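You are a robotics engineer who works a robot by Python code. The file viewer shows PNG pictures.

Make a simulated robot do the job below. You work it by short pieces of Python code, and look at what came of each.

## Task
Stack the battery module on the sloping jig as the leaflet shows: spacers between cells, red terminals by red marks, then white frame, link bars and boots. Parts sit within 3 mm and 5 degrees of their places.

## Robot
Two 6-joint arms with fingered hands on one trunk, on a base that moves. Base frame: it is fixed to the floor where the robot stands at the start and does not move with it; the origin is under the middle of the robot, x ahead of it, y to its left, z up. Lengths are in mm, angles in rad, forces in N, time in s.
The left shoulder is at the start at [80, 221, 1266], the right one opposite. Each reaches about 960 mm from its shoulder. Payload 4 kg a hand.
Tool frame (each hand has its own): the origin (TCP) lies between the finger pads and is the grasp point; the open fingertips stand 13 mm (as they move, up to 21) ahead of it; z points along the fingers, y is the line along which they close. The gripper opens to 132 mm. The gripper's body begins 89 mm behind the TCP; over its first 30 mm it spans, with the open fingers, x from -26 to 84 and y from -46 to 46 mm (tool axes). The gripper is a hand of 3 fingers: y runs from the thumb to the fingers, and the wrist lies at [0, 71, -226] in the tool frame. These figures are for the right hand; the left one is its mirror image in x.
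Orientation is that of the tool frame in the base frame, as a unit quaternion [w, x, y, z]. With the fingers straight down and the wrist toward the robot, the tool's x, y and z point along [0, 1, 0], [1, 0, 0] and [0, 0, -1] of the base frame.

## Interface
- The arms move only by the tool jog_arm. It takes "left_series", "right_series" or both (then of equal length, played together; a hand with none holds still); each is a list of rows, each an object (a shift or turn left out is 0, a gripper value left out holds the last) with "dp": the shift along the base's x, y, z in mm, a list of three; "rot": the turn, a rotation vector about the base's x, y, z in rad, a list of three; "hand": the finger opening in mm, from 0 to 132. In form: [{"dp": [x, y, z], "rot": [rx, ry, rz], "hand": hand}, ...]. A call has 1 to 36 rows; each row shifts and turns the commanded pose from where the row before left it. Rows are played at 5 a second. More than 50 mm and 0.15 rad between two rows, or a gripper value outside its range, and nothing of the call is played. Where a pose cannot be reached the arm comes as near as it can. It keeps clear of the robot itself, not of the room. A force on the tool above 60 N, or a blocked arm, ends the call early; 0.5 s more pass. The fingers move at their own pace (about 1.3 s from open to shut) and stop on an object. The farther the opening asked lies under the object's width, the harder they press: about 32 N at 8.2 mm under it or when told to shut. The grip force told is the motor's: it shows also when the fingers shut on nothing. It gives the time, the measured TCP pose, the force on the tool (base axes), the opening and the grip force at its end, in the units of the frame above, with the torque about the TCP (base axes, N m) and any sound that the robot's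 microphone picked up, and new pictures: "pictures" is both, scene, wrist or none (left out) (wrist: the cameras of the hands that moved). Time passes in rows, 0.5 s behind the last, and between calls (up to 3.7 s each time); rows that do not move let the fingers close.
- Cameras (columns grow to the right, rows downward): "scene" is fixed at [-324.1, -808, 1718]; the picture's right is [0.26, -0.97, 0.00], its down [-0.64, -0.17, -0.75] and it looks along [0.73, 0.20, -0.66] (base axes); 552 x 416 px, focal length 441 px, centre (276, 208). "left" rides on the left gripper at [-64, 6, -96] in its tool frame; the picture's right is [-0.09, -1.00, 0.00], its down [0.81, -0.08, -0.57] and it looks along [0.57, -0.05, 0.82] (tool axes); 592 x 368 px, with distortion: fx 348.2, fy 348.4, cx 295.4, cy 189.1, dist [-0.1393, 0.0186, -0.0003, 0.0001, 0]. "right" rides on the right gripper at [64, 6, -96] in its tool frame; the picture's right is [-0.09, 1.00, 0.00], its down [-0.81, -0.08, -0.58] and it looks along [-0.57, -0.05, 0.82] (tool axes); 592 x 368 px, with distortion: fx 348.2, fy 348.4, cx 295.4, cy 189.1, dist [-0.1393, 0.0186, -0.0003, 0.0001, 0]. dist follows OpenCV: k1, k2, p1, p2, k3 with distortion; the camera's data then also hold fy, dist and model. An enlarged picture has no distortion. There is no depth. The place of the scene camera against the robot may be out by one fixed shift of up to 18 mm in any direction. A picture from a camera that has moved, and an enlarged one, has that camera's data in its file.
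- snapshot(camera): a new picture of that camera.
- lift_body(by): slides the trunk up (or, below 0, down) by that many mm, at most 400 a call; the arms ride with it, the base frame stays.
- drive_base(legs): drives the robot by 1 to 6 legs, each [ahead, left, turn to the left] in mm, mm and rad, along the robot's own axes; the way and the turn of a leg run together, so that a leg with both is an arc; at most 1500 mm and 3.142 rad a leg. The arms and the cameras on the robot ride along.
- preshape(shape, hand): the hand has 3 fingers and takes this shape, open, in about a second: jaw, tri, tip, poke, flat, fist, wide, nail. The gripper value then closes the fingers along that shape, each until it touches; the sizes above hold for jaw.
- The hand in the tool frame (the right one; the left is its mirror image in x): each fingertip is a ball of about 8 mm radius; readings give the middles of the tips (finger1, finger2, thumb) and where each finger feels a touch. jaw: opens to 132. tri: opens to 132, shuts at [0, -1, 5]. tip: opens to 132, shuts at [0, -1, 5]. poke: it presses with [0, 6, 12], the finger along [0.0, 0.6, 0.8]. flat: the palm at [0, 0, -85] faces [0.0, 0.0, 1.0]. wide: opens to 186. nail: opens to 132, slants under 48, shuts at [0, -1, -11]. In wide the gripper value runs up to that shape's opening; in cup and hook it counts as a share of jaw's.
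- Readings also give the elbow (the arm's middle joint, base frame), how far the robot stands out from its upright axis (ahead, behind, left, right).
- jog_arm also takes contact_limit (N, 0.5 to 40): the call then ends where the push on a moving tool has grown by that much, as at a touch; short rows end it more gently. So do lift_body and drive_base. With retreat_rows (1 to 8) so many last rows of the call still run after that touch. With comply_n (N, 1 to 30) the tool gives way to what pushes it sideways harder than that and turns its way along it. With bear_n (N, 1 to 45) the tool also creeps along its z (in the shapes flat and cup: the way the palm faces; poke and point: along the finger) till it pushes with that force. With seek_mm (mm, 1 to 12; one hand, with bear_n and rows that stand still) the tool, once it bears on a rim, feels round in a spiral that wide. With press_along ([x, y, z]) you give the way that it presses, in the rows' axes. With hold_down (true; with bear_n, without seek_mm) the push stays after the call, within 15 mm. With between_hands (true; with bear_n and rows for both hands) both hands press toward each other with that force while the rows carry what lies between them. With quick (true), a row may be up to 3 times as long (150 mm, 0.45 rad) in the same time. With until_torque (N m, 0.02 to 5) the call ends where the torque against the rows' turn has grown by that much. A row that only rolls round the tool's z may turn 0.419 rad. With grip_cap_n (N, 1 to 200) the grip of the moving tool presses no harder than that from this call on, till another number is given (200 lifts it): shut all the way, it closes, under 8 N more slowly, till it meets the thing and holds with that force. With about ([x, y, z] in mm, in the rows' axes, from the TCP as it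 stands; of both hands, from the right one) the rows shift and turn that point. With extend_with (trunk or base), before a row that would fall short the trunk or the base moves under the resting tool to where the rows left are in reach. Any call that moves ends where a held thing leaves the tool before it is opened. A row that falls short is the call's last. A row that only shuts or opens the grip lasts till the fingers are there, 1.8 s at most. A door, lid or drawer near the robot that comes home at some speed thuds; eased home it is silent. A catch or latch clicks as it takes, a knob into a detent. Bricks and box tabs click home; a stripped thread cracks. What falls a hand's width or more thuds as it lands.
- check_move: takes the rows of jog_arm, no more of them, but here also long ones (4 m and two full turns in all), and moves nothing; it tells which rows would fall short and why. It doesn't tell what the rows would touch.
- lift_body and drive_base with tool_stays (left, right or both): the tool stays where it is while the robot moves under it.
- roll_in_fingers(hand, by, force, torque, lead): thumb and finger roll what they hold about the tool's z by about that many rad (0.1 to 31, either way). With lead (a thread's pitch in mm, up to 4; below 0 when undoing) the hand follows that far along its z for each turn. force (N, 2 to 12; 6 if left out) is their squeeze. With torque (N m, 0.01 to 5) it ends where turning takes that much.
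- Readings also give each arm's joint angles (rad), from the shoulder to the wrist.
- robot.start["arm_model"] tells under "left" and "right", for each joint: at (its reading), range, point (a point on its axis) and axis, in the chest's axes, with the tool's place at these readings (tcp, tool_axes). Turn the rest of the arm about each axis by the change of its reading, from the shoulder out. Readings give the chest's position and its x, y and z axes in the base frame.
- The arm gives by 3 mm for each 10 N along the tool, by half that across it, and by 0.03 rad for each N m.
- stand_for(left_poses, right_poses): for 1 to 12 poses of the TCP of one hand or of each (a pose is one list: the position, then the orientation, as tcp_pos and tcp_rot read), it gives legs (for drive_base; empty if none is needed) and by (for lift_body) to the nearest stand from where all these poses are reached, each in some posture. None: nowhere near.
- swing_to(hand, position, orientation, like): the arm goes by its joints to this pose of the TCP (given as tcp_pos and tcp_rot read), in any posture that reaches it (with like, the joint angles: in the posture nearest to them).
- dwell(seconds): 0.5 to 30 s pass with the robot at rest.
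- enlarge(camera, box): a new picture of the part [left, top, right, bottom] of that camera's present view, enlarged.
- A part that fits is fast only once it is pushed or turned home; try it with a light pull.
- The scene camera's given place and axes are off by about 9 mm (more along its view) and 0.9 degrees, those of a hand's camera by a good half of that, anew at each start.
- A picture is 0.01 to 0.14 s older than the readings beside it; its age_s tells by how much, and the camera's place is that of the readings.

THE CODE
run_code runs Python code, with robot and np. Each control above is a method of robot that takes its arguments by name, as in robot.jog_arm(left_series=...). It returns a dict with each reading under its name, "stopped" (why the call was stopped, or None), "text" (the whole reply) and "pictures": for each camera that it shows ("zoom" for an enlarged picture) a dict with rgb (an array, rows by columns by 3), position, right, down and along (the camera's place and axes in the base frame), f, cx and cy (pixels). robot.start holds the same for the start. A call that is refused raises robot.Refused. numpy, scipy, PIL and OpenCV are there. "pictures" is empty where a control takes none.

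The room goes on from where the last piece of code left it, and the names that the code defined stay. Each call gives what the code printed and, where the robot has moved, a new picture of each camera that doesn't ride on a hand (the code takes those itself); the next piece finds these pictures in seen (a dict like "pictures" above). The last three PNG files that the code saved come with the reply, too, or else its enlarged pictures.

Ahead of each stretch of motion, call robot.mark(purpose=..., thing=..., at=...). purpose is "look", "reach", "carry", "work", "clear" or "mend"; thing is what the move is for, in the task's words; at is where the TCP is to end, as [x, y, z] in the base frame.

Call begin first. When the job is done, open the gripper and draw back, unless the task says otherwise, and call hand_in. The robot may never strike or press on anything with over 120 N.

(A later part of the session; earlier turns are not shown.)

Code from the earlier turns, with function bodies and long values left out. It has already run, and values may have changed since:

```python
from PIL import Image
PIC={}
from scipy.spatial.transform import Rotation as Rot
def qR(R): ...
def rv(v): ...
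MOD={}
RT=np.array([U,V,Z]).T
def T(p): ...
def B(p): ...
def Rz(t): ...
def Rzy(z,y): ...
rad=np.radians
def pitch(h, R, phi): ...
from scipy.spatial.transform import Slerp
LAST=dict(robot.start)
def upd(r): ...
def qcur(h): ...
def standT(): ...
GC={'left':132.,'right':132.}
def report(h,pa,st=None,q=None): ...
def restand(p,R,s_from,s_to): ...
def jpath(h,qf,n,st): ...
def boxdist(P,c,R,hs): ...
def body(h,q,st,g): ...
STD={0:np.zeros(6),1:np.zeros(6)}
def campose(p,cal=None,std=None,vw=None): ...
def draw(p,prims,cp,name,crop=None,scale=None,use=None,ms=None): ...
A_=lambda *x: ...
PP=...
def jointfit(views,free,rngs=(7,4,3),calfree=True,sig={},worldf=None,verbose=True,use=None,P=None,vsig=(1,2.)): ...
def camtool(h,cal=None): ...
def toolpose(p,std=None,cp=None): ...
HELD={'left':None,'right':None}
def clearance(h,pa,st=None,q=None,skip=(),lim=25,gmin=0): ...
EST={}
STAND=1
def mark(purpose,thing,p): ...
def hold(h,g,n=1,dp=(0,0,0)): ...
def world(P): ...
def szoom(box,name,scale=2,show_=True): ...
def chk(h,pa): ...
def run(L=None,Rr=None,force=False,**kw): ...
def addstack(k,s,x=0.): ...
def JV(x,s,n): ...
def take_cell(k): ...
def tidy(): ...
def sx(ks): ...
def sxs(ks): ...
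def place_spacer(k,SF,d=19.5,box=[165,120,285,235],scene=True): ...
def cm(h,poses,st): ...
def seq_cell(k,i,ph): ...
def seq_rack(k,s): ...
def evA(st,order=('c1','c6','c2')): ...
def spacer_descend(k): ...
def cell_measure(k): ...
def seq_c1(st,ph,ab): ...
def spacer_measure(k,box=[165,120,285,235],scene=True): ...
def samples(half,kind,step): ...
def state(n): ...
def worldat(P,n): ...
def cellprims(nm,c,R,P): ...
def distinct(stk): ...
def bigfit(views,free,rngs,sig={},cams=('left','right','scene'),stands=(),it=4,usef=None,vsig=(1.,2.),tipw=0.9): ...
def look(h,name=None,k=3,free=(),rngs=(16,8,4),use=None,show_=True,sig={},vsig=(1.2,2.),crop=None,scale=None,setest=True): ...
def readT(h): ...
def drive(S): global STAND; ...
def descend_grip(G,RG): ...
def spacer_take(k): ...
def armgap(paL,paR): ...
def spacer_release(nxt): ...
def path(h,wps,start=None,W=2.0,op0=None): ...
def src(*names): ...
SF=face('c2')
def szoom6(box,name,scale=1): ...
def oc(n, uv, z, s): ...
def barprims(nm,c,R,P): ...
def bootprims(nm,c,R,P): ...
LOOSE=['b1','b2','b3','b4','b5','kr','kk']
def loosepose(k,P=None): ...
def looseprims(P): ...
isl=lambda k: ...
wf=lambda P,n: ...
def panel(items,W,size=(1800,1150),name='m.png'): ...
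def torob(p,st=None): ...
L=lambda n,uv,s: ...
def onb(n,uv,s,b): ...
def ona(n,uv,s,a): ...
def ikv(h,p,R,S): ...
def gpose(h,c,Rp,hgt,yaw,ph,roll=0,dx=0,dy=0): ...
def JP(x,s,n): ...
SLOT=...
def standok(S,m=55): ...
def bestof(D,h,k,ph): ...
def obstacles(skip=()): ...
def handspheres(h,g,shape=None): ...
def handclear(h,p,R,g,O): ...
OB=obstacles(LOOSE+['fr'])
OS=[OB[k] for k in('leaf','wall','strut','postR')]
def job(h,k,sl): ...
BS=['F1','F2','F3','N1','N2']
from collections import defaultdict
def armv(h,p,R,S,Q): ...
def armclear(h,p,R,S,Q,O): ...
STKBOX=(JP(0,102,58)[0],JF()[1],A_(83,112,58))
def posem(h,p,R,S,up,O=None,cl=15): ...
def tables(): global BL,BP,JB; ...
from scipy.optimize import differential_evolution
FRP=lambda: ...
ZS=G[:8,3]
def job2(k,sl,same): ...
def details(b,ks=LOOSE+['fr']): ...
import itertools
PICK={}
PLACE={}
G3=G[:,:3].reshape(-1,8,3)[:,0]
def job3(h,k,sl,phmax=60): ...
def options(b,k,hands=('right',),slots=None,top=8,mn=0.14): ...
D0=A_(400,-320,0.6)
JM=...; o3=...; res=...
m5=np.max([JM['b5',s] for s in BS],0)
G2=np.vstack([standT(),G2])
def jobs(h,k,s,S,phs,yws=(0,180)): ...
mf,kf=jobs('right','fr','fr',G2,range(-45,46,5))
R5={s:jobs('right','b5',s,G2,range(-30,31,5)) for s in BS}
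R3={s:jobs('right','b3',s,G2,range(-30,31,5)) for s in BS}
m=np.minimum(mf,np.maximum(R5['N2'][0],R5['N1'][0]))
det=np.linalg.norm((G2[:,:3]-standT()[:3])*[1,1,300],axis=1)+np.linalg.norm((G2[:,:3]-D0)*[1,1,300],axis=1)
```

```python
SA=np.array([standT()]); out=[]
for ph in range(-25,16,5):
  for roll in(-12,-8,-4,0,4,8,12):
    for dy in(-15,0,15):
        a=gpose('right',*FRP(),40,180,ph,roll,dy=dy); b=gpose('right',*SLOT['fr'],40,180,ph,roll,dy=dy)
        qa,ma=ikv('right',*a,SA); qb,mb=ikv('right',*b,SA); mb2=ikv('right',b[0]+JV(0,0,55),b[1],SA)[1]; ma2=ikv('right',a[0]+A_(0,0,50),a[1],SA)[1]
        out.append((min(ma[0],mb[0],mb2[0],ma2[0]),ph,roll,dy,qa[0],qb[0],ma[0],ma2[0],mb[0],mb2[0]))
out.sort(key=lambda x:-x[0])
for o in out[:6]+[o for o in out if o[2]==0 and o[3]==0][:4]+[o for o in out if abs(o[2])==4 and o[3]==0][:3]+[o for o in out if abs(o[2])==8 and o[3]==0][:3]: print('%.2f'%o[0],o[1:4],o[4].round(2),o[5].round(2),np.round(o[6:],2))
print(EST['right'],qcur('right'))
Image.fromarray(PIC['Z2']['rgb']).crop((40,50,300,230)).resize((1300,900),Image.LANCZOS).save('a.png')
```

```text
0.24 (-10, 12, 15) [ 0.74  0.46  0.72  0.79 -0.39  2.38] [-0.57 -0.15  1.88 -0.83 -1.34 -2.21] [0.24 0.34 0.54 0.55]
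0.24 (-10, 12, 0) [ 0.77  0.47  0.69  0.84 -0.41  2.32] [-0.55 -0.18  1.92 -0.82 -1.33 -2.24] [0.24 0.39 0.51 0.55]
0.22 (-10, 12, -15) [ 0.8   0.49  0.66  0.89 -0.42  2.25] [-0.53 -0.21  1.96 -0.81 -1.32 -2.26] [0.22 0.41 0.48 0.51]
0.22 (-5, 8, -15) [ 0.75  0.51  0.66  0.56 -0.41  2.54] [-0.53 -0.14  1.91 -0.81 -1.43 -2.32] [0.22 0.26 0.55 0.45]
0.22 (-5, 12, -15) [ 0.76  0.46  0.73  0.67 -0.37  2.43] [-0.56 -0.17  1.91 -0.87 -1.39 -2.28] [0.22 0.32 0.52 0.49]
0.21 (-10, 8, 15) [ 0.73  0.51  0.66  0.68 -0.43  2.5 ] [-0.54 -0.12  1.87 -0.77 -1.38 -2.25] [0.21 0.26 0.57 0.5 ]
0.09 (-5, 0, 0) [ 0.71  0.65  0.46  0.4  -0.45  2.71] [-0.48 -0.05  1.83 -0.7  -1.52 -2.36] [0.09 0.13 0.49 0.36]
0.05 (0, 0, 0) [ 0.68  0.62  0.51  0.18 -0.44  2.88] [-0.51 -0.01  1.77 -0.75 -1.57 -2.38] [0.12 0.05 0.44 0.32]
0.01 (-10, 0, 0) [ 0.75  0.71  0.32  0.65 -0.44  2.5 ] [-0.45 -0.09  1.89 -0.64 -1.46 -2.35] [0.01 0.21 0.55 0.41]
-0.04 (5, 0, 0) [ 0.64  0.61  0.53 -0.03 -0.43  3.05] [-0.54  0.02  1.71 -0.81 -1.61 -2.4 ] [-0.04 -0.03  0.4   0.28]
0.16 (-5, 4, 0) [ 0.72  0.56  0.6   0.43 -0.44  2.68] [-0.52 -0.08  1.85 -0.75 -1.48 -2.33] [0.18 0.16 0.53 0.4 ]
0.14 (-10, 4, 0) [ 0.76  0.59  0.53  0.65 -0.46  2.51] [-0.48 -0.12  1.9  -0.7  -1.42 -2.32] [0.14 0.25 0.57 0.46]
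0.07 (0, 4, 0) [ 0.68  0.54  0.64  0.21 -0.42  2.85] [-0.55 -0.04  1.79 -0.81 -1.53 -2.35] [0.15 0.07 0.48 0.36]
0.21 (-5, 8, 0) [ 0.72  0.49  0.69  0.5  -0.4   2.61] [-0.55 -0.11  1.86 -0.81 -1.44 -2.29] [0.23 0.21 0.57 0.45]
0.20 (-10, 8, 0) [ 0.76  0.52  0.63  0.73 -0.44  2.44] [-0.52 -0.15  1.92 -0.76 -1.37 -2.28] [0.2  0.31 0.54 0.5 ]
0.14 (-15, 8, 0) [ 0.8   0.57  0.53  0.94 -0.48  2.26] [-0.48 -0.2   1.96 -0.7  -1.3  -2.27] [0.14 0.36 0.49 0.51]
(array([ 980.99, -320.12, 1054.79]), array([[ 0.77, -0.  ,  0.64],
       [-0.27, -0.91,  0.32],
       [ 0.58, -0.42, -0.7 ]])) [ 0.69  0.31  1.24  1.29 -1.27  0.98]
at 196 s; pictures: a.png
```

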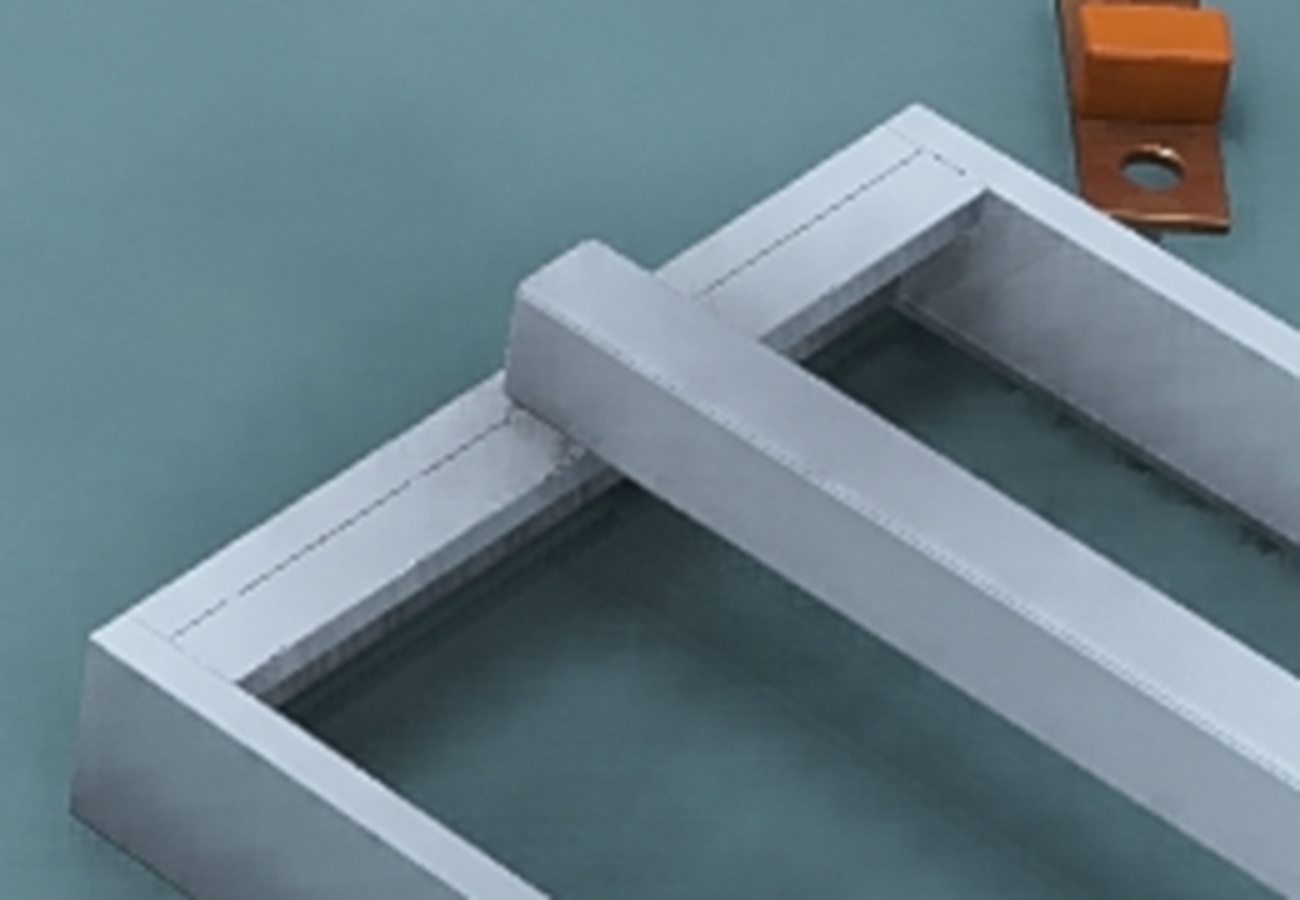

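```python
out=[]
for y1,y2 in((180,180),(180,0),(0,0),(0,180)):
 for ph in range(-45,46,5):
  for roll in(-12,-8,-4,0,4,8,12):
    for dy in(-12,0,12):
        sg=1 if y1==y2 else -1
        a=gpose('right',*FRP(),40,y1,ph,roll,dy=dy); b=gpose('right',*SLOT['fr'],40,y2,ph,roll,dy=dy*sg)
        qa,ma=ikv('right',*a,SA); qb,mb=ikv('right',*b,SA); mb2=ikv('right',b[0]+JV(0,0,50),b[1],SA)[1]; ma2=ikv('right',a[0]+A_(0,0,50),a[1],SA)[1]
        if abs(qa[0,5]-qb[0,5])<3: out.append((min(ma[0],mb[0],mb2[0],ma2[0]),y1,y2,ph,roll,dy,qa[0],qb[0],ma[0],ma2[0],mb[0],mb2[0]))
out.sort(key=lambda x:-x[0])
for o in out[:6]+[o for o in out if o[4]==0 and o[5]==0][:4]+[o for o in out if abs(o[4])==4 and o[5]==0][:3]+[o for o in out if abs(o[4])==8 and o[5]==0][:3]: print('%.2f'%o[0],o[1:6],o[6].round(2),o[7].round(2),np.round(o[8:],2))
for ph in(-25,-15,-5,5):
    for y1 in(0,180): print('b5',ph,y1,ikv('right',*gpose('right',*loosepose('b5'),10,y1,ph),SA),'N2',ikv('right',*gpose('right',*SLOT['N2'],10,180,ph),SA))
```

```text
0.22 (180, 180, 20, 12, 12) [ 0.51  0.46  0.68 -0.99 -0.37 -2.39] [-0.7   0.1   1.45 -1.11 -1.66 -2.32] [0.22 0.25 0.35 0.28]
0.20 (180, 180, 20, 12, 0) [ 0.53  0.46  0.68 -0.96 -0.35 -2.43] [-0.69  0.07  1.5  -1.11 -1.65 -2.34] [0.2  0.21 0.35 0.28]
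0.18 (180, 180, 25, 12, -12) [ 0.52  0.49  0.6  -1.21 -0.39 -2.22] [-0.69  0.09  1.46 -1.16 -1.69 -2.37] [0.18 0.32 0.32 0.25]
0.18 (180, 180, 25, 12, 0) [ 0.49  0.5   0.59 -1.22 -0.41 -2.2 ] [-0.7   0.12  1.41 -1.16 -1.69 -2.35] [0.18 0.36 0.32 0.25]
0.17 (180, 180, 25, 12, 12) [ 0.47  0.5   0.58 -1.24 -0.43 -2.17] [-0.71  0.15  1.35 -1.15 -1.69 -2.33] [0.17 0.38 0.31 0.25]
0.16 (180, 180, 20, 12, -12) [ 0.55  0.46  0.69 -0.93 -0.33 -2.47] [-0.68  0.05  1.55 -1.12 -1.65 -2.36] [0.18 0.16 0.36 0.28]
0.03 (180, 180, 20, 0, 0) [ 0.53  0.68  0.36 -0.76 -0.41 -2.63] [-0.6   0.14  1.47 -0.95 -1.71 -2.45] [0.03 0.03 0.29 0.21]
-0.07 (180, 180, 15, 0, 0) [ 0.57  0.63  0.47 -0.48 -0.42 -2.88] [-0.59  0.1   1.55 -0.91 -1.68 -2.44] [ 0.1  -0.07  0.32  0.23]
-0.12 (180, 180, 10, 0, 0) [ 0.6   0.61  0.52 -0.25 -0.43 -3.07] [-0.57  0.06  1.63 -0.86 -1.65 -2.42] [-0.06 -0.12  0.36  0.26]
-0.49 (180, 0, 5, 0, 0) [ 0.64  0.61  0.53 -0.03 -0.43  3.05] [-0.23  0.21  1.52  0.37 -2.4   0.97] [-0.04 -0.03 -0.4  -0.49]
0.07 (180, 180, 20, 4, 0) [ 0.53  0.57  0.53 -0.76 -0.42 -2.64] [-0.63  0.12  1.48 -1.01 -1.69 -2.42] [0.14 0.07 0.31 0.23]
0.06 (180, 180, 25, 4, 0) [ 0.5   0.63  0.4  -1.05 -0.43 -2.38] [-0.65  0.16  1.39 -1.05 -1.72 -2.43] [0.06 0.19 0.28 0.21]
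-0.04 (180, 180, 15, 4, 0) [ 0.57  0.54  0.6  -0.5  -0.41 -2.85] [-0.62  0.08  1.57 -0.96 -1.66 -2.4 ] [ 0.15 -0.04  0.35  0.26]
0.13 (180, 180, 25, 8, 0) [ 0.49  0.55  0.52 -1.11 -0.42 -2.32] [-0.67  0.14  1.4  -1.1  -1.71 -2.39] [0.13 0.26 0.3  0.23]
0.13 (180, 180, 20, 8, 0) [ 0.53  0.51  0.63 -0.84 -0.39 -2.56] [-0.66  0.1   1.49 -1.06 -1.67 -2.38] [0.2  0.13 0.33 0.26]
-0.00 (180, 180, 15, 8, 0) [ 0.57  0.48  0.69 -0.56 -0.36 -2.79] [-0.65  0.05  1.58 -1.01 -1.64 -2.36] [ 0.21 -0.    0.37  0.29]
b5 -25 0 (array([[ 0.99,  0.2 ,  1.01, -0.24, -1.98,  0.31]]), array([0.03])) N2 (array([[-0.39, -0.37,  2.16, -0.48, -1.28, -2.25]]), array([0.32]))
b5 -25 180 (array([[ 1.59, -0.14,  1.41,  0.82, -0.89,  2.45]]), array([0.27])) N2 (array([[-0.39, -0.37,  2.16, -0.48, -1.28, -2.25]]), array([0.32]))
b5 -15 0 (array([[ 1.08,  0.17,  1.1 , -0.17, -1.99,  0.15]]), array([0.02])) N2 (array([[-0.49, -0.28,  2.09, -0.61, -1.44, -2.27]]), array([0.41]))
b5 -15 180 (array([[ 1.47, -0.19,  1.5 ,  0.6 , -0.77,  2.59]]), array([0.39])) N2 (array([[-0.49, -0.28,  2.09, -0.61, -1.44, -2.27]]), array([0.41]))
b5 -5 0 (array([[ 1.18,  0.16,  1.14, -0.09, -1.99, -0.  ]]), array([0.02])) N2 (array([[-0.57, -0.19,  1.99, -0.72, -1.58, -2.32]]), array([0.42]))
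b5 -5 180 (array([[ 1.34, -0.22,  1.55,  0.3 , -0.67,  2.81]]), array([0.19])) N2 (array([[-0.57, -0.19,  1.99, -0.72, -1.58, -2.32]]), array([0.42]))
b5 5 0 (array([[ 1.28,  0.17,  1.13, -0.01, -1.99, -0.16]]), array([0.01])) N2 (array([[-0.62, -0.11,  1.87, -0.82, -1.69, -2.37]]), array([0.32]))
b5 5 180 (array([[ 1.19, -0.23,  1.56, -0.07, -0.62,  3.11]]), array([-0.11])) N2 (array([[-0.62, -0.11,  1.87, -0.82, -1.69, -2.37]]), array([0.32]))
at 196 s; pictures: none, as the robot has not moved
```

```python
G2=np.array(np.meshgrid(np.arange(190,480,20.),np.arange(-481,-60,20.),np.arange(-0.15,1.0,0.075),[1576.],indexing='ij')).reshape(4,-1).T
G2=G2[standok(G2,45)]; G2=np.vstack([standT(),G2]); WJ=np.array([2,2,1.5,1,1,0.8])
def cands(h,k,slots,S,phs,rolls=(0,),mn=0.15):
    c,Rp=loosepose(k) if k!='fr' else FRP(); hg=10 if k!='fr' else 40; out=[]
    for ph in phs:
      for ro in rolls:
        pk={};pl={}
        for yw in(0,180):
            p,R=gpose(h,c,Rp,hg,yw,ph,ro)
            if handclear(h,p,R,30,OS)>=8: pk[yw]=(posem(h,p,R,S,A_(0,0,35)),ikv(h,p,R,S)[0])
            for s in slots:
                p,R=gpose(h,*SLOT[s],hg,yw,ph,ro); pl[s,yw]=(posem(h,p,R,S,SLOT[s][1][:,2]*40),ikv(h,p,R,S)[0])
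        for y1,(m1,q1) in pk.items():
            for (s,y2),(m2,q2) in pl.items():
                m=np.minimum(m1,m2)
                if m.max()>mn: out.append(((ph,ro,y1,s,y2),m,q1,q2,np.where(m>mn,np.abs(q1-q2)@WJ+abs(ph)/30+abs(ro)/6,1e3)))
    return out
CF=cands('right','fr',['fr'],G2,range(-35,36,5),(0,4,8)); C5=cands('right','b5',['N1','N2'],G2,range(-30,31,5))
q0=qcur('right'); best_=np.full(len(G2),1e4); arg=[None]*len(G2)
for f in CF:
    cf=np.abs(f[2]-q0)@WJ+f[4]
    for b in C5:
        c=cf+np.abs(b[2]-f[3])@WJ+b[4]
        for i in np.where(c<best_)[0]: best_[i]=c[i]; arg[i]=(f,b)
det=np.linalg.norm((G2[:,:3]-standT()[:3])*[1,1,400],axis=1)+np.linalg.norm((G2[:,:3]-D0)*[1,1,400],axis=1)
tot=best_+det/100
for i in list(np.argsort(tot)[:8])+[0]+[j for j in np.argsort(tot) if det[j]<290][:4]:
    f,b=arg[i]; print(G2[i].round(2),'cost %.1f det %d'%(best_[i],det[i]),f[0],f[1][i].round(2),f[2][i].round(1),f[3][i].round(1),b[0],b[1][i].round(2),b[2][i].round(1),b[3][i].round(1))
```

```text
[ 270.   -421.      0.38 1576.  ] cost 22.7 det 442 (-5, 0, 180, 'fr', 180) 0.34 [ 0.1  0.3  1.  -0.3 -0.7 -2.6] [-0.9  0.5  1.  -0.7 -1.6 -2. ] (15, 0, 180, 'N2', 180) 0.15 [-0.2 -0.4  1.7 -0.8 -1.3 -1.8] [-1.   0.7  0.7 -0.8 -1.8 -2. ]
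[ 290.   -441.      0.52 1576.  ] cost 22.7 det 446 (-10, 0, 180, 'fr', 180) 0.28 [ 0.3  0.2  1.2 -0.1 -0.7 -2.7] [-0.9  0.4  1.2 -0.7 -1.6 -1.9] (30, 0, 180, 'N1', 0) 0.17 [-0.2 -0.4  1.6 -0.8 -1.6 -1.8] [-0.7  0.3  1.3  0.7 -1.8  1.2]
[ 250.  -381.     0.3 1576. ] cost 23.0 det 419 (-10, 0, 180, 'fr', 180) 0.17 [ 0.2  0.4  0.9 -0.  -0.6 -2.8] [-0.9  0.4  1.3 -0.7 -1.5 -2. ] (20, 0, 180, 'N2', 180) 0.15 [-0.1 -0.3  1.6 -0.8 -1.3 -1.9] [-1.   0.7  0.7 -0.9 -1.8 -2.1]
[ 210.   -421.      0.52 1576.  ] cost 22.6 det 459 (-10, 0, 180, 'fr', 180) 0.18 [ 0.4  0.4  0.9 -0.  -0.6 -2.8] [-0.7  0.4  1.2 -0.7 -1.5 -2. ] (20, 0, 180, 'N2', 180) 0.16 [ 0.1 -0.3  1.6 -0.8 -1.3 -1.9] [-0.8  0.7  0.6 -0.9 -1.8 -2.1]
[ 250.   -401.      0.38 1576.  ] cost 22.9 det 422 (-10, 0, 180, 'fr', 180) 0.2 [ 0.2  0.4  0.9 -0.1 -0.6 -2.8] [-0.9  0.4  1.2 -0.7 -1.6 -2. ] (10, 0, 180, 'N2', 180) 0.15 [ 0.  -0.5  1.7 -0.8 -1.1 -1.8] [-1.   0.5  1.  -0.8 -1.8 -2.1]
[ 210.   -401.      0.45 1576.  ] cost 22.8 det 436 (-5, 0, 180, 'fr', 180) 0.24 [ 0.3  0.5  0.8 -0.2 -0.6 -2.7] [-0.8  0.5  1.1 -0.7 -1.6 -2.1] (20, 0, 180, 'N2', 180) 0.17 [ 0.1 -0.3  1.6 -0.8 -1.3 -2. ] [-0.9  0.7  0.7 -0.9 -1.8 -2.1]
[ 270.   -441.      0.45 1576.  ] cost 22.6 det 459 (-10, 0, 180, 'fr', 180) 0.3 [ 0.2  0.3  1.1 -0.1 -0.6 -2.7] [-0.9  0.5  1.1 -0.7 -1.6 -1.9] (15, 0, 180, 'N2', 180) 0.15 [-0.2 -0.4  1.7 -0.8 -1.4 -1.7] [-1.   0.7  0.6 -0.8 -1.8 -1.9]
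[ 310.   -421.      0.45 1576.  ] cost 23.0 det 415 (-10, 0, 180, 'fr', 180) 0.26 [ 0.3  0.1  1.3 -0.1 -0.7 -2.7] [-0.9  0.4  1.3 -0.7 -1.7 -1.9] (30, 0, 180, 'N1', 0) 0.17 [-0.3 -0.4  1.6 -0.8 -1.6 -1.8] [-0.7  0.3  1.4  0.7 -1.8  1.2]
[ 191.47 -180.7     0.45 1576.5 ] cost 37.9 det 257 (20, 8, 180, 'fr', 180) 0.19 [ 0.5  0.5  0.6 -0.8 -0.4 -2.6] [-0.7  0.1  1.5 -1.1 -1.7 -2.4] (-10, 0, 180, 'N2', 180) 0.25 [ 1.4 -0.2  1.5  0.5 -0.7  2.7] [-0.5 -0.2  2.  -0.7 -1.5 -2.3]
[ 190.   -201.      0.45 1576.  ] cost 28.3 det 269 (20, 8, 180, 'fr', 180) 0.19 [ 0.5  0.5  0.6 -0.9 -0.4 -2.5] [-0.7  0.2  1.4 -1.1 -1.7 -2.4] (15, 0, 180, 'N1', 180) 0.16 [ 1.  -0.2  1.5 -0.5 -0.7 -2.8] [-0.7  0.2  1.4 -0.9 -1.8 -2.3]
[ 250.   -261.      0.38 1576.  ] cost 36.8 det 288 (15, 0, 180, 'fr', 180) 0.15 [ 0.3  0.4  0.9 -0.5 -0.7 -2.8] [-0.8  0.3  1.3 -0.9 -1.8 -2.3] (-10, 0, 180, 'N2', 180) 0.16 [ 1.2 -0.5  1.7  0.4 -0.6  2.8] [-0.9 -0.1  1.9 -0.7 -1.7 -2.1]
[ 230.   -221.      0.45 1576.  ] cost 37.1 det 261 (20, 4, 180, 'fr', 180) 0.16 [ 0.4  0.4  0.9 -0.7 -0.6 -2.7] [-0.8  0.2  1.4 -1.  -1.8 -2.3] (-5, 0, 180, 'N2', 180) 0.18 [ 1.3 -0.4  1.7  0.3 -0.6  2.8] [-0.7 -0.1  1.9 -0.7 -1.7 -2.2]
[ 210.   -261.      0.52 1576.  ] cost 36.9 det 288 (20, 0, 180, 'fr', 180) 0.15 [ 0.5  0.5  0.7 -0.7 -0.6 -2.7] [-0.7  0.3  1.3 -0.9 -1.8 -2.3] (-10, 0, 180, 'N1', 180) 0.18 [ 1.4 -0.4  1.7  0.4 -0.6  2.8] [-0.7  0.   1.7 -0.7 -1.6 -2.1]
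at 196 s; pictures: none, as the robot has not moved
```

```python
print(LAST['right_joint angles'],LAST['left_joint angles']); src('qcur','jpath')
FAM={'left':-1,'right':-1}
wrapa=lambda t:(t+np.pi)%(2*np.pi)-np.pi
def flipq(Q):
    Q=np.array(Q,float); Q[...,3]=wrapa(Q[...,3]+np.pi); Q[...,4]*=-1; Q[...,5]=wrapa(Q[...,5]+np.pi); return Q
def marg(h,Q):
    Q=np.atleast_2d(Q); rg=MOD[h]['rng']; m=np.minimum(Q-rg[:,0],rg[:,1]-Q).min(1)
    return np.minimum.reduce([m,Q[:,1]-np.interp(Q[:,0],[0,0.3,0.42,0.95,1.2],[-0.69,-0.53,-0.41,-0.41,-0.7]),(Q[:,2]-0.3)*0.6,np.abs(Q[:,4])-0.12])
def ikf(h,p,R,S,fam):
    S=np.atleast_2d(np.array(S,float)); Q,m=ikv(h,p,R,S); un=m==-1
    if fam>0: Q=flipq(Q)
    return Q,np.where(un,-1,marg(h,Q))
for ph in(10,15,20,25):
    for ro in(4,8):
        a=gpose('right',*FRP(),40,180,ph,ro); b=gpose('right',*SLOT['fr'],40,180,ph,ro)
        print('fr',ph,ro,[(ikf('right',p,R,SA,1)[0][0].round(2).tolist(),ikf('right',p,R,SA,1)[1].round(2)[0]) for p,R in(a,(a[0]+A_(0,0,50),a[1]),b)])
for ph in(5,10,15,20,25):
    a=gpose('right',*loosepose('b5'),10,180,ph); b=gpose('right',*SLOT['N2'],10,180,ph)
    print('b5',ph,[(ikf('right',p,R,SA,1)[0][0].round(2).tolist(),ikf('right',p,R,SA,1)[1].round(2)[0]) for p,R in(a,(a[0]+A_(0,0,50),a[1]),b)])
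D2=(420.,-320.,0.55,1576.)
oc_,Rc_=camtool('left'); tgt=JP(0,102,100)[0]
def rbody(p,R,st,fam=-1):
    q=ikf('right',p,R,st,fam)[0][0]; return body('right',q,st,30)
RA=[rbody(*gpose('right',*SLOT['fr'],40+d,180,20,8),standT(),1) for d in(0,60)]+[rbody(*gpose('right',*SLOT['N2'],10,180,20),standT(),1)]
RD=[rbody(*gpose('right',*SLOT[s],10+d,yw,ph),D2) for d in(0,60) for s,yw,ph in(('F1',180,-10),('F3',180,-25),('N1',0,25),('kr',240,0),('kr',285,20),('kk',300,50))]
OP=[OB[k] for k in('table','leaf','rackbase')]+[STKBOX]
def parkcost(x,verbose=False):
    p=A_(*x[:3]); R=rv(x[3:]/100)@RP0; q,m=ikf('left',p,R,D2,-1); q=q[0]
    if m[0]==-1: return 100
    o=p+R@oc_; Rc=R@Rc_; v=(tgt-o)@Rc; v2=(tgt-o+A_(0,0,80))@Rc; off=max(np.hypot(w[0]/w[2],w[1]/w[2]+0.12) for w in(v,v2)) if v[2]>0 else 5
    c,r=body('left',q,D2,132); cA,rA=body('left',q,standT(),132)
    gap=min([(np.linalg.norm(c[:,None]-cb[None],axis=2)-r[:,None]-rb[None]).min() for cb,rb in RD]+[(np.linalg.norm(cA[:,None]-cb[None],axis=2)-rA[:,None]-rb[None]).min() for cb,rb in RA])
    low=min((boxdist(c-A_(0,0,280),*ob)-r).min() for ob in OP)
    if verbose: print('q',q,'m',m,'cam',o,'dist',np.linalg.norm(v),'off',off,'gap',gap,'low',low,'at A',restand(p,R,D2,standT())[0])
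    return 20*max(0,0.3-m[0])+4*max(0,off-0.2)+0.05*max(0,90-gap)+0.1*max(0,45-low)+np.linalg.norm(v)/200+0.25*np.abs(q-qcur('left'))@WJ
RP0=pitch('left',Rzy((0,0,-1),(-1,0.3,0)),rad(-15))
res=differential_evolution(parkcost,[(350,760),(0,420),(1000,1400),(-110,110),(-110,110),(-110,110)],seed=1,maxiter=60,popsize=12,tol=1e-4,polish=False)
print(res.x,res.fun); parkcost(res.x,True); PARK=restand(A_(*res.x[:3]),rv(res.x[3:]/100)@RP0,D2,standT()); print(PARK[1])
```

```text
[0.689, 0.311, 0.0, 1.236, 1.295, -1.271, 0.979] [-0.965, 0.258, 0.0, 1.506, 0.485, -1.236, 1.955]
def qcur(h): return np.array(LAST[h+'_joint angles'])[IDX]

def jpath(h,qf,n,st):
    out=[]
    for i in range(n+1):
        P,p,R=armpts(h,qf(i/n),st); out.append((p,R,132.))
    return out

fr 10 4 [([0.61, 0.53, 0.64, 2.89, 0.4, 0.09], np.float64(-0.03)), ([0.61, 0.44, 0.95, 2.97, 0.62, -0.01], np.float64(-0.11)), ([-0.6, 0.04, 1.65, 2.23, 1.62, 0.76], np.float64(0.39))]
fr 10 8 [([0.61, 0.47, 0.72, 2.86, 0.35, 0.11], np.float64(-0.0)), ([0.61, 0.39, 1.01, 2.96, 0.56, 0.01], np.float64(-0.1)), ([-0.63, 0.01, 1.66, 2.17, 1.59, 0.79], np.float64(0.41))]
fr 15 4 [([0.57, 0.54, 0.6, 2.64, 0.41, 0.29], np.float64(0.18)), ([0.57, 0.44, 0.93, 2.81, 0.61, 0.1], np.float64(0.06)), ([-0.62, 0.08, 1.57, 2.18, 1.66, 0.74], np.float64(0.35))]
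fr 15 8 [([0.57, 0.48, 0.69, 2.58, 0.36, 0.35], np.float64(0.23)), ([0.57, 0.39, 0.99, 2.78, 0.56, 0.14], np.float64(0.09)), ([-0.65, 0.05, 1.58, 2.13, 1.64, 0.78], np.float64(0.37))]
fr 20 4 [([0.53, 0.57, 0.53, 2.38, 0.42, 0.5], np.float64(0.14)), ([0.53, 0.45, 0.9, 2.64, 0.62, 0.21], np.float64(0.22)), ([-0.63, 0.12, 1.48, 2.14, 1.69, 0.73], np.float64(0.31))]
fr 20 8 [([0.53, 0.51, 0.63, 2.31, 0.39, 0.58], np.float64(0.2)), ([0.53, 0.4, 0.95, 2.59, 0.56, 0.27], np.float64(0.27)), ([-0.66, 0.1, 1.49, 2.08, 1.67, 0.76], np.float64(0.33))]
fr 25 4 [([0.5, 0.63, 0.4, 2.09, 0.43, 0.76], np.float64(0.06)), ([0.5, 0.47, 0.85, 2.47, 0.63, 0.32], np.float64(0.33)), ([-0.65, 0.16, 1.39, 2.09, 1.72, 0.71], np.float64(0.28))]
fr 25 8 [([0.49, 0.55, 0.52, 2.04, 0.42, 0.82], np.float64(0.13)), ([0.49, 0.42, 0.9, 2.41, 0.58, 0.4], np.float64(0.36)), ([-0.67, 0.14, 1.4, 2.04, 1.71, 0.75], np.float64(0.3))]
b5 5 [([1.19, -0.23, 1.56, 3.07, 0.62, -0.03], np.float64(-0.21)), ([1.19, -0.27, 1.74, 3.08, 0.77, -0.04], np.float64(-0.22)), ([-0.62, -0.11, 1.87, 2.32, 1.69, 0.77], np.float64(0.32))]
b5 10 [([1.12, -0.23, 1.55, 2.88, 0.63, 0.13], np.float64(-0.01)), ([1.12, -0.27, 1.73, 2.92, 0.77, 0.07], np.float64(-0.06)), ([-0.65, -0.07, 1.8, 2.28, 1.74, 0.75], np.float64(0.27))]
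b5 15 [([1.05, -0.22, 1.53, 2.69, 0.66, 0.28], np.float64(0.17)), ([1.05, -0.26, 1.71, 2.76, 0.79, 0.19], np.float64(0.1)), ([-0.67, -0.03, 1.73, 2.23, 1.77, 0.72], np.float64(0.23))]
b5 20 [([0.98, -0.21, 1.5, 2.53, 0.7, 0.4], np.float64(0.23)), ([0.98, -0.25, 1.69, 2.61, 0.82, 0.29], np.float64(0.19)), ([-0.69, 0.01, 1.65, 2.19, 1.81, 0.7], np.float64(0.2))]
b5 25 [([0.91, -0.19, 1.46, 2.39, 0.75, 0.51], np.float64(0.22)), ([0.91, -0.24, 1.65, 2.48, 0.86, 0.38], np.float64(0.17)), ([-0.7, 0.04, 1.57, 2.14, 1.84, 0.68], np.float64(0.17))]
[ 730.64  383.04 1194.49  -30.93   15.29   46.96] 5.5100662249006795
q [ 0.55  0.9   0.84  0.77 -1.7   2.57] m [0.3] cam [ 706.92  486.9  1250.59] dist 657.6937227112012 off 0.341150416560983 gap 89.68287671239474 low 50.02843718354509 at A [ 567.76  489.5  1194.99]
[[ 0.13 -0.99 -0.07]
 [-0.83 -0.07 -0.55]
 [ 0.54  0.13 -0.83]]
at 196 s; pictures: none, as the robot has not moved
```

```python
RD=[rbody(*gpose('right',*SLOT[s],10+d,yw,ph),D2) for d in(0,60) for s,yw,ph in(('F1',180,-10),('F3',180,-25),('N1',0,25),('kr',300,30),('kk',300,50))]
def parkcost(x,verbose=False):
    p=A_(*x[:3]); R=rv(x[3:]/100)@RP0; q,m=ikf('left',p,R,D2,-1); q=q[0]
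    if m[0]==-1: return 100
    o=p+R@oc_; Rc=R@Rc_; v=(tgt-o)@Rc; v2=(tgt-o+A_(0,0,60))@Rc; off=max(max(abs(w[0]/w[2])/0.5,abs(w[1]/w[2]+0.1)/0.36) for w in(v,v2)) if v[2]>0 else 5
    c,r=body('left',q,D2,60); cA,rA=body('left',q,standT(),60)
    g1=min((np.linalg.norm(c[:,None]-cb[None],axis=2)-r[:,None]-rb[None]).min() for cb,rb in RD); g2=min((np.linalg.norm(cA[:,None]-cb[None],axis=2)-rA[:,None]-rb[None]).min() for cb,rb in RA)
    low=min((boxdist(c-A_(0,0,240),*ob)-r).min() for ob in OP)
    if verbose: print('q',q,'m',m,'cam',o,'dist',np.linalg.norm(v),'px',v[:2]/v[2],'gap',g1,g2,'low',low,'at A',restand(p,R,D2,standT())[0])
    return 20*max(0,0.22-m[0])+4*max(0,off-1)+0.05*max(0,80-min(g1,g2))+0.1*max(0,45-low)+np.linalg.norm(v)/100+0.25*np.abs(q-qcur('left'))@WJ
for seed in(1,2):
    res=differential_evolution(parkcost,[(300,760),(-100,420),(1000,1450),(-130,130),(-130,130),(-130,130)],seed=seed,maxiter=110,popsize=12,tol=1e-4,polish=False)
    print(res.x,res.fun); parkcost(res.x,True); PARK=restand(A_(*res.x[:3]),rv(res.x[3:]/100)@RP0,D2,standT()); print(PARK[1])
```

```text
[ 463.68  213.53 1000.19 -122.46    4.8   109.81] 6.648702491452225
q [ 1.24  0.29  0.89  1.08 -1.79  2.78] m [0.22] cam [368.11 279.08 967.55] dist 485.29448113906176 px [-0.2  -0.45] gap 80.20908781559908 288.0442072458045 low 46.01510687131462 at A [ 285.85  346.23 1000.69]
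[[ 0.37 -0.75  0.54]
 [ 0.05 -0.57 -0.82]
 [ 0.93  0.33 -0.17]]
[ 730.12  267.13 1187.5   -91.34  -34.67   24.34] 7.043916088138401
q [ 0.63  0.62  0.9   1.55 -1.78  2.51] m [0.23] cam [ 701.53  382.65 1169.23] dist 532.0566804066735 px [-0.48 -0.46] gap 80.05323811289173 218.31274592054967 low 45.082150798887824 at A [ 556.19  374.17 1188.  ]
[[-0.34 -0.91  0.24]
 [-0.42 -0.08 -0.9 ]
 [ 0.84 -0.41 -0.36]]
at 196 s; pictures: none, as the robot has not moved
```

```python
def parkcost(x,verbose=False):
    p=A_(*x[:3]); R=rv(x[3:]/100)@RP0; q,m=ikf('left',p,R,D2,-1); q=q[0]
    if m[0]==-1: return 100
    o=p+R@oc_; Rc=R@Rc_; v=(tgt-o)@Rc; v2=(tgt-o+A_(0,0,60))@Rc; off=max(max(abs(w[0]/w[2])/0.68,abs(w[1]/w[2]+0.25)/0.2) for w in(v,v2)) if v[2]>0 else 5
    c,r=body('left',q,D2,30); cA,rA=body('left',q,standT(),30)
    g1=min((np.linalg.norm(c[:,None]-cb[None],axis=2)-r[:,None]-rb[None]).min() for cb,rb in RD); g2=min((np.linalg.norm(cA[:,None]-cb[None],axis=2)-rA[:,None]-rb[None]).min() for cb,rb in RA)
    low=min((boxdist(c-A_(0,0,240),*ob)-r).min() for ob in OP); lean=np.degrees(np.arccos(-R[2,2]))
    if verbose: print('q',q,'m',m,'cam',o,'dist',np.linalg.norm(v),'px',v[:2]/v[2],'gap',g1,g2,'low',low,'lean',lean,'at A',restand(p,R,D2,standT())[0])
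    return 20*max(0,0.22-m[0])+2*max(0,off-1)+0.05*max(0,70-min(g1,g2))+0.1*max(0,40-low)+np.linalg.norm(v)/150+0.25*np.abs(q-qcur('left'))@WJ+max(0,lean-45)/20
RP0=Rzy((0,0,-1),(0,1,0))
for seed in(1,2):
    res=differential_evolution(parkcost,[(450,800),(0,420),(1100,1400),(-100,60),(-80,80),(-40,130)],seed=seed,maxiter=90,popsize=12,tol=1e-4,polish=False)
    print(res.x,res.fun); parkcost(res.x,True); PARK=restand(A_(*res.x[:3]),rv(res.x[3:]/100)@RP0,D2,standT()); print(PARK[1])
```

```text
[ 740.32  289.27 1241.15  -82.38   20.01  129.98] 5.434183564213529
q [ 0.6   0.6   1.32  1.36 -1.79  2.51] m [0.22] cam [ 713.17  401.51 1275.25] dist 591.305326620313 px [-0.34 -0.15] gap 70.03051929701263 208.47393698021386 low 101.25227726104046 lean 44.989218070684515 at A [ 568.45  395.24 1241.65]
[[-0.37 -0.9   0.25]
 [-0.74  0.12 -0.66]
 [ 0.57 -0.42 -0.71]]
[ 740.73  289.3  1240.01  -82.31   20.33  129.98] 5.432947027340571
q [ 0.6   0.61  1.31  1.35 -1.79  2.5 ] m [0.22] cam [ 713.8   401.61 1274.03] dist 590.9148915328939 px [-0.34 -0.15] gap 69.9952378020044 208.31268134840445 low 100.28443979017467 lean 44.994618095564 at A [ 568.87  395.22 1240.51]
[[-0.37 -0.9   0.24]
 [-0.74  0.12 -0.66]
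 [ 0.57 -0.42 -0.71]]
at 196 s; pictures: none, as the robot has not moved
```

```python
p0,R0=EST['left']; HELD['left']=None; print(GC)
addstack('e2',SF+7)
top=p0+JV(0,-24,52); PK=(A_(570,385,1225),PARK[1])
mid=dict(p=A_(650,40,1190),R=Slerp([0,1],Rot.from_matrix([R0,PK[1]]))(0.4).as_matrix(),g=30)
pre=[dict(p=p0+JV(0,-1.5,6),v=5),dict(p=p0+JV(0,-11,17),v=6),dict(p=p0+JV(0,-19,32),v=10),dict(p=top,v=25)]
pa=path('left',pre+[mid,dict(p=PK[0],R=PK[1],g=30)],W=1.3,op0=20.)
pa=[(p0,R0,GC['left']),(p0+JV(0,0.5,1.5),R0,20.),(p0+JV(0,0.5,1.5),R0,20.)]+pa[1:]
report('left',pa); clearance('left',pa,skip=('e2',)); print(chk('left',pa), armgap(pa,hold('right',46)))
paL=pa
```

```text
{'left': 0.0, 'right': 46.0}
left rows 25 unreach 0 min margin 0.22 at 22 [ 0.42  0.43  1.58  1.31 -1.79  2.42] min q4 1.32 max dq 0.11 elbow z 1215 end [ 0.59  0.57  1.32  1.35 -1.77  2.48]
  hand clear {'s5': (22.5, 7.0, 0), 'c2': (-0.5, 6.0, 0), 'c2_tr': (17.7, 6.0, 15), 'c2_tk': (11.7, 3.0, 4), 'c2_sk': (24.6, 5.0, 6), 'c2_gm': (10.7, 6.0, 1)}
every row is in reach 60
at 196 s; pictures: scene
```

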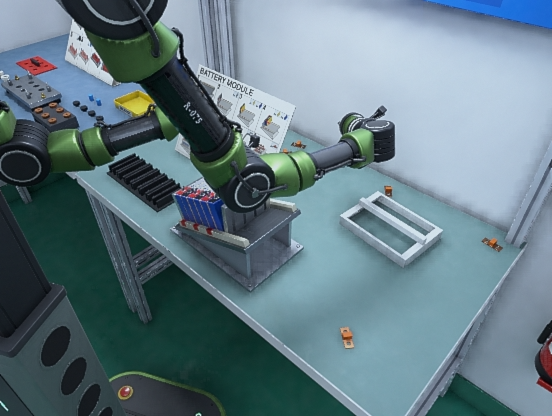

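```python
top=p0+JV(0,-18,54)
pre=[dict(p=p0+JV(0,0,6),v=5),dict(p=p0+JV(0,-5,17),v=6),dict(p=p0+JV(0,-12,32),v=10),dict(p=top,v=25)]
pa=path('left',pre+[mid,dict(p=PK[0],R=PK[1],g=30)],W=1.3,op0=20.)
pa=[(p0,R0,GC['left']),(p0+JV(0,0.7,1.5),R0,20.),(p0+JV(0,0.7,1.5),R0,20.)]+pa[1:]
clearance('left',pa,skip=('e2',))
mark('clear','end plate',pa[-1][0]); r=run(L=pa)
szoom([160,150,290,262],'sa',show_=False)
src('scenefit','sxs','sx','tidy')
draw(PIC['sa'],world(PP),campose(PIC['sa']),'sa',scale=2.2)
```

```text
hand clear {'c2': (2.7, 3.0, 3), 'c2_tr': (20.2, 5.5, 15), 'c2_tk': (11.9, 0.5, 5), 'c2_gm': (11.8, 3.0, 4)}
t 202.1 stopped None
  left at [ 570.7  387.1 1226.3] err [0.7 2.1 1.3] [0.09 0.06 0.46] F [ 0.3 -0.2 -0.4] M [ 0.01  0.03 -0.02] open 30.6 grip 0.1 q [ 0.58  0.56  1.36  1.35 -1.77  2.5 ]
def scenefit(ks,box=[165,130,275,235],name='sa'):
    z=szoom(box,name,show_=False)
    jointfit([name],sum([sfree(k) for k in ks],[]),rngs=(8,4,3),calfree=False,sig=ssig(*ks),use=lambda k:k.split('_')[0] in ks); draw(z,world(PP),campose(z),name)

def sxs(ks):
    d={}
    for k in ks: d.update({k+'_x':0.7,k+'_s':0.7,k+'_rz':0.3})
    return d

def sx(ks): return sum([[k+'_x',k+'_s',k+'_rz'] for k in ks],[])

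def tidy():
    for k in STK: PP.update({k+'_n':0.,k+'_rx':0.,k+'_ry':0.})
at 202 s; pictures: scene, sa.png
```

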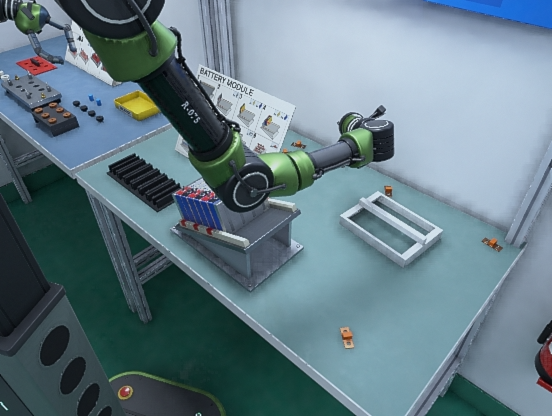

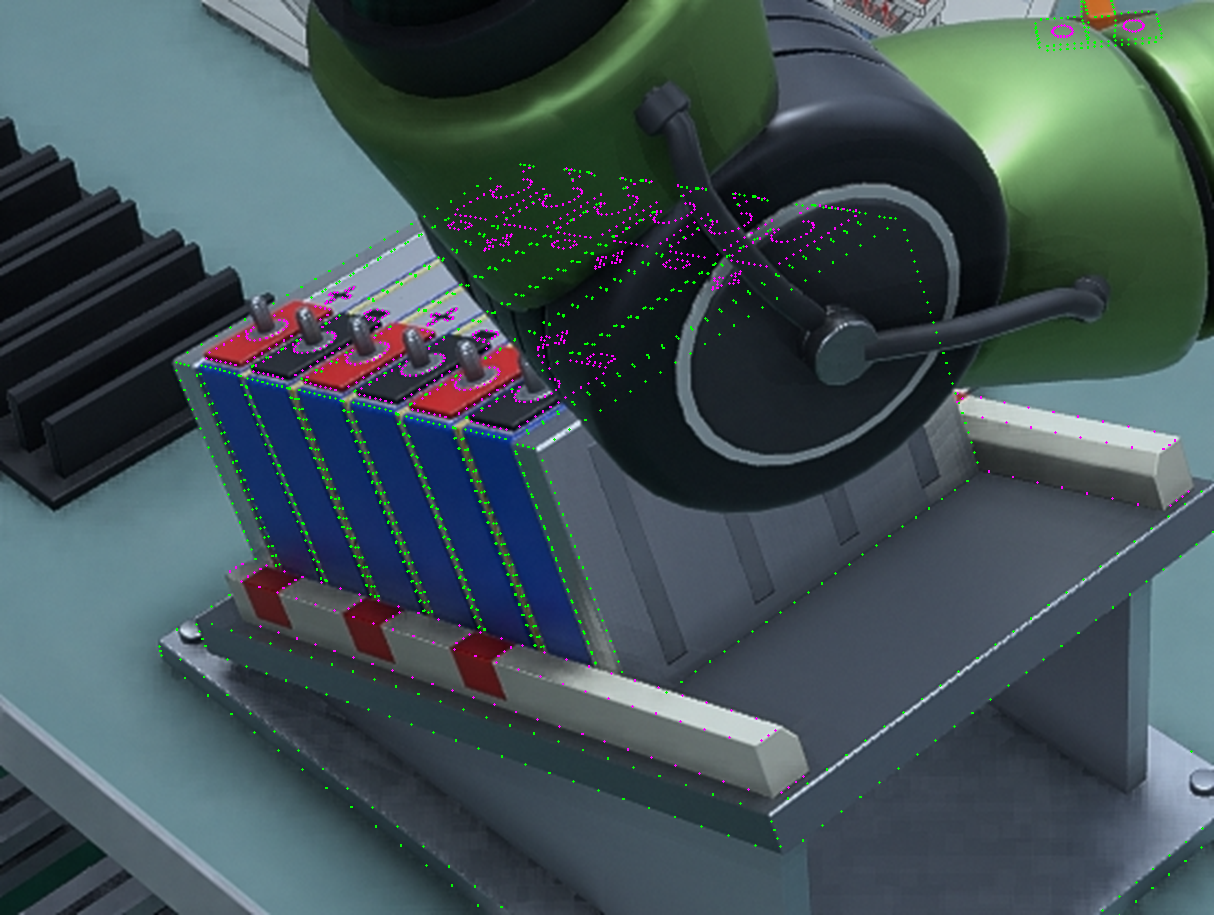

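```python
GF,RGF=gpose('right',*FRP(),40.5,180,20,7)
hov=GF+A_(-4,8,45)
qh=ikf('right',hov,RGF,standT(),1)[0][0]; q0=qcur('right'); print(qh,q0)
pj=jpath('right',lambda t:q0+(qh-q0)*t,20,standT()); pj=[(p,R,46.) for p,R,g in pj]
O=obstacles()
for i in range(0,21,2):
    q=q0+(qh-q0)*i/20; c,r=body('right',q,standT(),46); dd={k:(boxdist(c,*o)-r).min() for k,o in O.items()}; k=min(dd,key=dd.get); print(i,pj[i][0].round(),k,round(dd[k]),round(dd['leaf']),round(dd['wall']))
print(qR(RT@RGF)); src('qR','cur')
```

```text
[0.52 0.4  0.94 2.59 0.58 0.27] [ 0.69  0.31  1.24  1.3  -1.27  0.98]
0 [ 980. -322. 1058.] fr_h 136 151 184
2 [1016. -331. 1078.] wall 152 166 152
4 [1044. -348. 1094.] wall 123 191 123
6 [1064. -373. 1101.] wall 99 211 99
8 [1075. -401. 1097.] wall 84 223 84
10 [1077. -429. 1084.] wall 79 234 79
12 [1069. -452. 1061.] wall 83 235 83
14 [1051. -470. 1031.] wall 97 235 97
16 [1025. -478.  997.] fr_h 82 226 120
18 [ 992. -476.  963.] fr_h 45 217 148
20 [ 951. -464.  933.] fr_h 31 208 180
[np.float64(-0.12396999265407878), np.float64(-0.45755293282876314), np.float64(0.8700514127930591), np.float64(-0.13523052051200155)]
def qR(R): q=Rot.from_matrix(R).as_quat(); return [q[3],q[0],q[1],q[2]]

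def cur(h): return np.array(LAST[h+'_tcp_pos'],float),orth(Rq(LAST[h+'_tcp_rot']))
at 202 s; pictures: none, as the robot has not moved
```

```python
def unread(p,R):
    """bench pose -> the pose as the robot reads it"""
    s=STD[STAND]; Rs=rv(s[3:]/1000); C=A_(700,-200,900); return B(Rs.T@(p-s[:3]-C)+C),RT@Rs.T@R
def swing(h,p,R,q):
    pb,Rb=unread(p,R)
    r=upd(robot.swing_to(hand=h,position=[float(x) for x in pb],orientation=[float(x) for x in qR(Rb)],like=[float(x) for x in(q[0],q[1],0,q[2],q[3],q[4],q[5])]))
    t,Rr=readT(h); t=t+STD[STAND][:3]; EST[h]=(t,Rr)
    print('t',r['time_s'],r['stopped'],'at',t.round(1),'err',(t-p).round(1),np.degrees(Rot.from_matrix(Rr@R.T).as_rotvec()).round(2),'q',qcur(h),'chest',np.round(standT(),2),'F',T(r[h+'_ft_force']).round(1)); return r
print(STD[STAND])
mark('reach','white frame',GF); r=swing('right',hov,RGF,qh); print(r['text'][:300])
n=look('right',use=lambda k:k.startswith('fr_') or k[:2] in LOOSE)
```

```text
[-0.16  0.49  0.02  0.03  0.04  1.25]
t 204.9 None at [ 951.1 -464.1  932.8] err [-0.2 -0.5  0.1] [0.01 0.01 0.02] q [0.53 0.39 0.97 2.6  0.58 0.26] chest [ 191.69 -177.21    0.45 1576.4 ] F [-0.2  0.4  0. ]
time_s: 204.9
left_tcp_pos: [685.5, 78.9, 1226.4]
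left_tcp_rot: [-0.192, -0.363, 0.85, -0.33]
left_ft_force: [-0.3, 0.2, 0.4]
left_moment: [-0.01, -0.06, -0.02]
left_opening: 30.6
left_gripper_force: 0.1
left_shape: jaw
left_fingertips: [[-11.1, 23.3, 4.6], [12.5, 22.4, 4.8], [0.0, -24.1, 3.5]]
left
r57 167 med 0.37 [-0.36 -0.86 -0.69 -0.7  -1.57 -7.4 ]
{}
r57 tool seen [ 950.3 -462.5  934. ] vs est [-0.7  1.5  1.2] [-0.05 -0.23  0.39]
at 205 s; pictures: scene, r57.png
```

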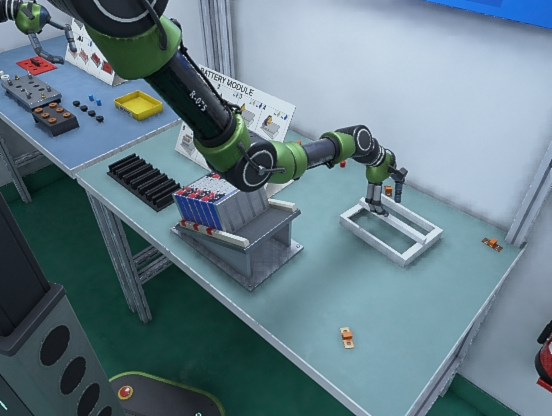

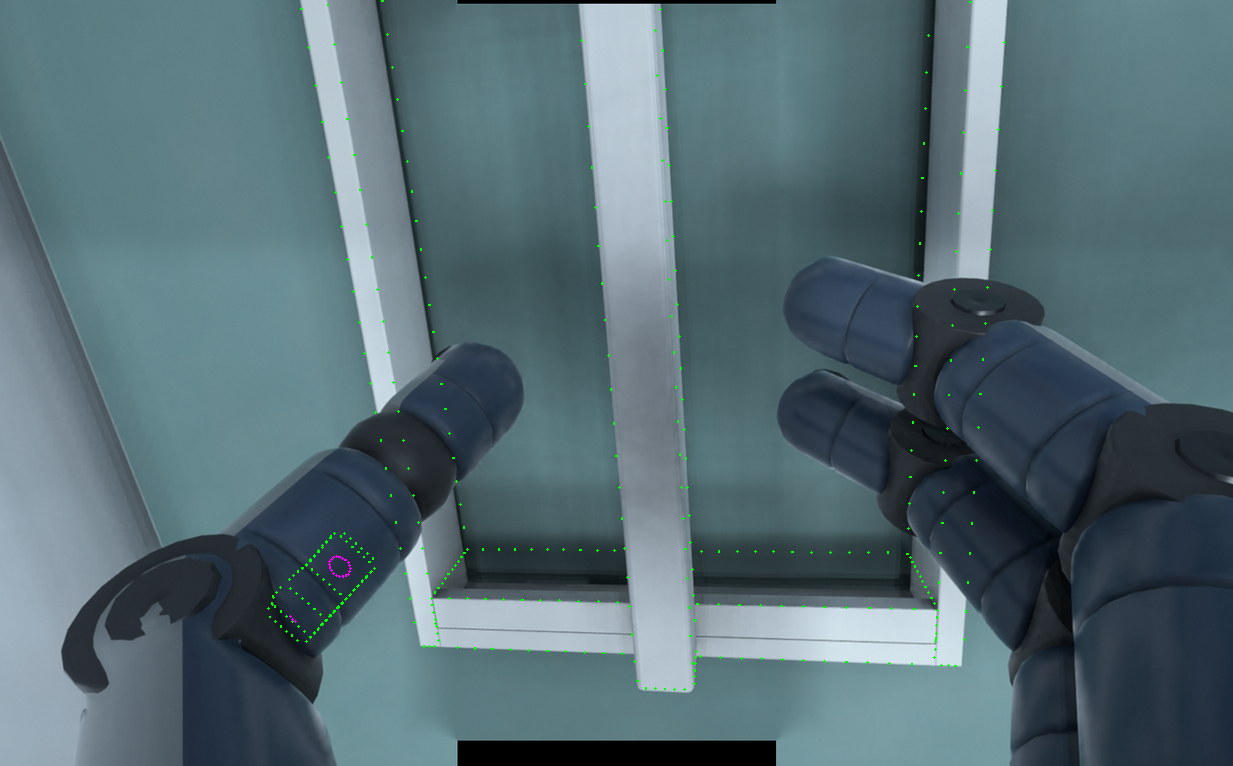

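```python
print(LAST['robot x, y, heading'],LAST['chest axes'])
PP.update(f_lt=5.,f_tw=7.4)
def frameprims(c,R,P):
    """c: middle of the bottom; y along the handle"""
    f=lambda x,y,z:c+R@A_(x,y,z); d={}
    for sg in(1,-1):
        d['fr_s%d'%sg]=(f(sg*(P['f_w']-P['f_t'])/2,0,P['f_h']/2),R,A_(P['f_t'],P['f_l'],P['f_h'])/2,'box')
        d['fr_e%d'%sg]=(f(0,sg*(P['f_l']-P['f_tw'])/2,P['f_h']/2),R,A_(P['f_w']-2*P['f_t'],P['f_tw'],P['f_h'])/2,'box')
        d['fr_l%d'%sg]=(f(0,sg*(P['f_l']-P['f_te']-P['f_tw'])/2,P['f_h']-P['f_lt']/2),R,A_(P['f_w']-2*P['f_t'],P['f_te']-P['f_tw'],P['f_lt'])/2,'box')
    d['fr_h']=(f(0,0,P['f_h']+P['h_h']/2),R,A_(P['h_w'],P['h_l'],P['h_h'])/2,'box')
    return d
wf=lambda P,n:{**frameprims(A_(P['f_a'],P['f_b'],P['zt']),Rz(rad(P['f_yaw'])),P)}
jointfit(['r57','r53','Z2'],['f_a','f_b','f_yaw','f_w','f_l','f_h','f_t','f_te','f_tw','f_lt','h_w','h_l','h_h'],rngs=(6,4,3),calfree=False,worldf=wf,vsig=(1.2,3))
panel((('r57',(600,780,1650,1150),1.6,(0,0)),('Z2',(30,50,300,260),3,(0,600)),('Z2',(300,200,552,416),2.7,(900,600))),wf(PP,0),size=(1700,1230))
t,R=toolpose(PIC['r57']); print(t,EST['right'][0]); EST['right']=(t,R)
szoom([160,150,290,262],'sa',show_=False)
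jointfit(['sa'],sx(['e2','e1']),rngs=(6,4,3),calfree=False,sig={k:3 for k in sx(['e2','e1'])},use=lambda k:k in('e2','e1')); draw(PIC['sa'],world(PP),campose(PIC['sa']),'sa',scale=2.2)
print('inner',PP['f_w']-2*PP['f_t'],PP['f_l']-2*PP['f_tw'])
```

```text
[84.0, -245.8, -0.028] [[0.9997, -0.0255, -0.0028], [0.0255, 0.9997, 0.0], [0.0028, -0.0001, 1.0]]
r57 242 med 0.28 [-0.42 -0.98 -0.18 -1.93 -1.93 -6.25]
r53 75 med 0.39 [0.31 0.22 0.31 0.21 1.17 1.55]
Z2 491 med 0.31 
{'f_a': 956.25, 'f_b': -473.13, 'f_yaw': -5.87, 'f_w': 164.31, 'f_l': 222.78, 'f_h': 30.11, 'f_t': 7.13, 'f_te': 18.13, 'f_tw': 7.53, 'f_lt': 5.54, 'h_w': 15.7, 'h_l': 216.23, 'h_h': 18.9}
[ 950.55 -462.38  933.54] [ 950.35 -462.51  933.99]
sa 128 med 0.17 
{'e2_x': 0.95, 'e2_s': 194.43, 'e2_rz': -0.45, 'e1_x': -0.16, 'e1_s': 6.17, 'e1_rz': -0.18}
inner 150.04779792918572 207.71434663593647
at 205 s; pictures: m.png, sa.png
```

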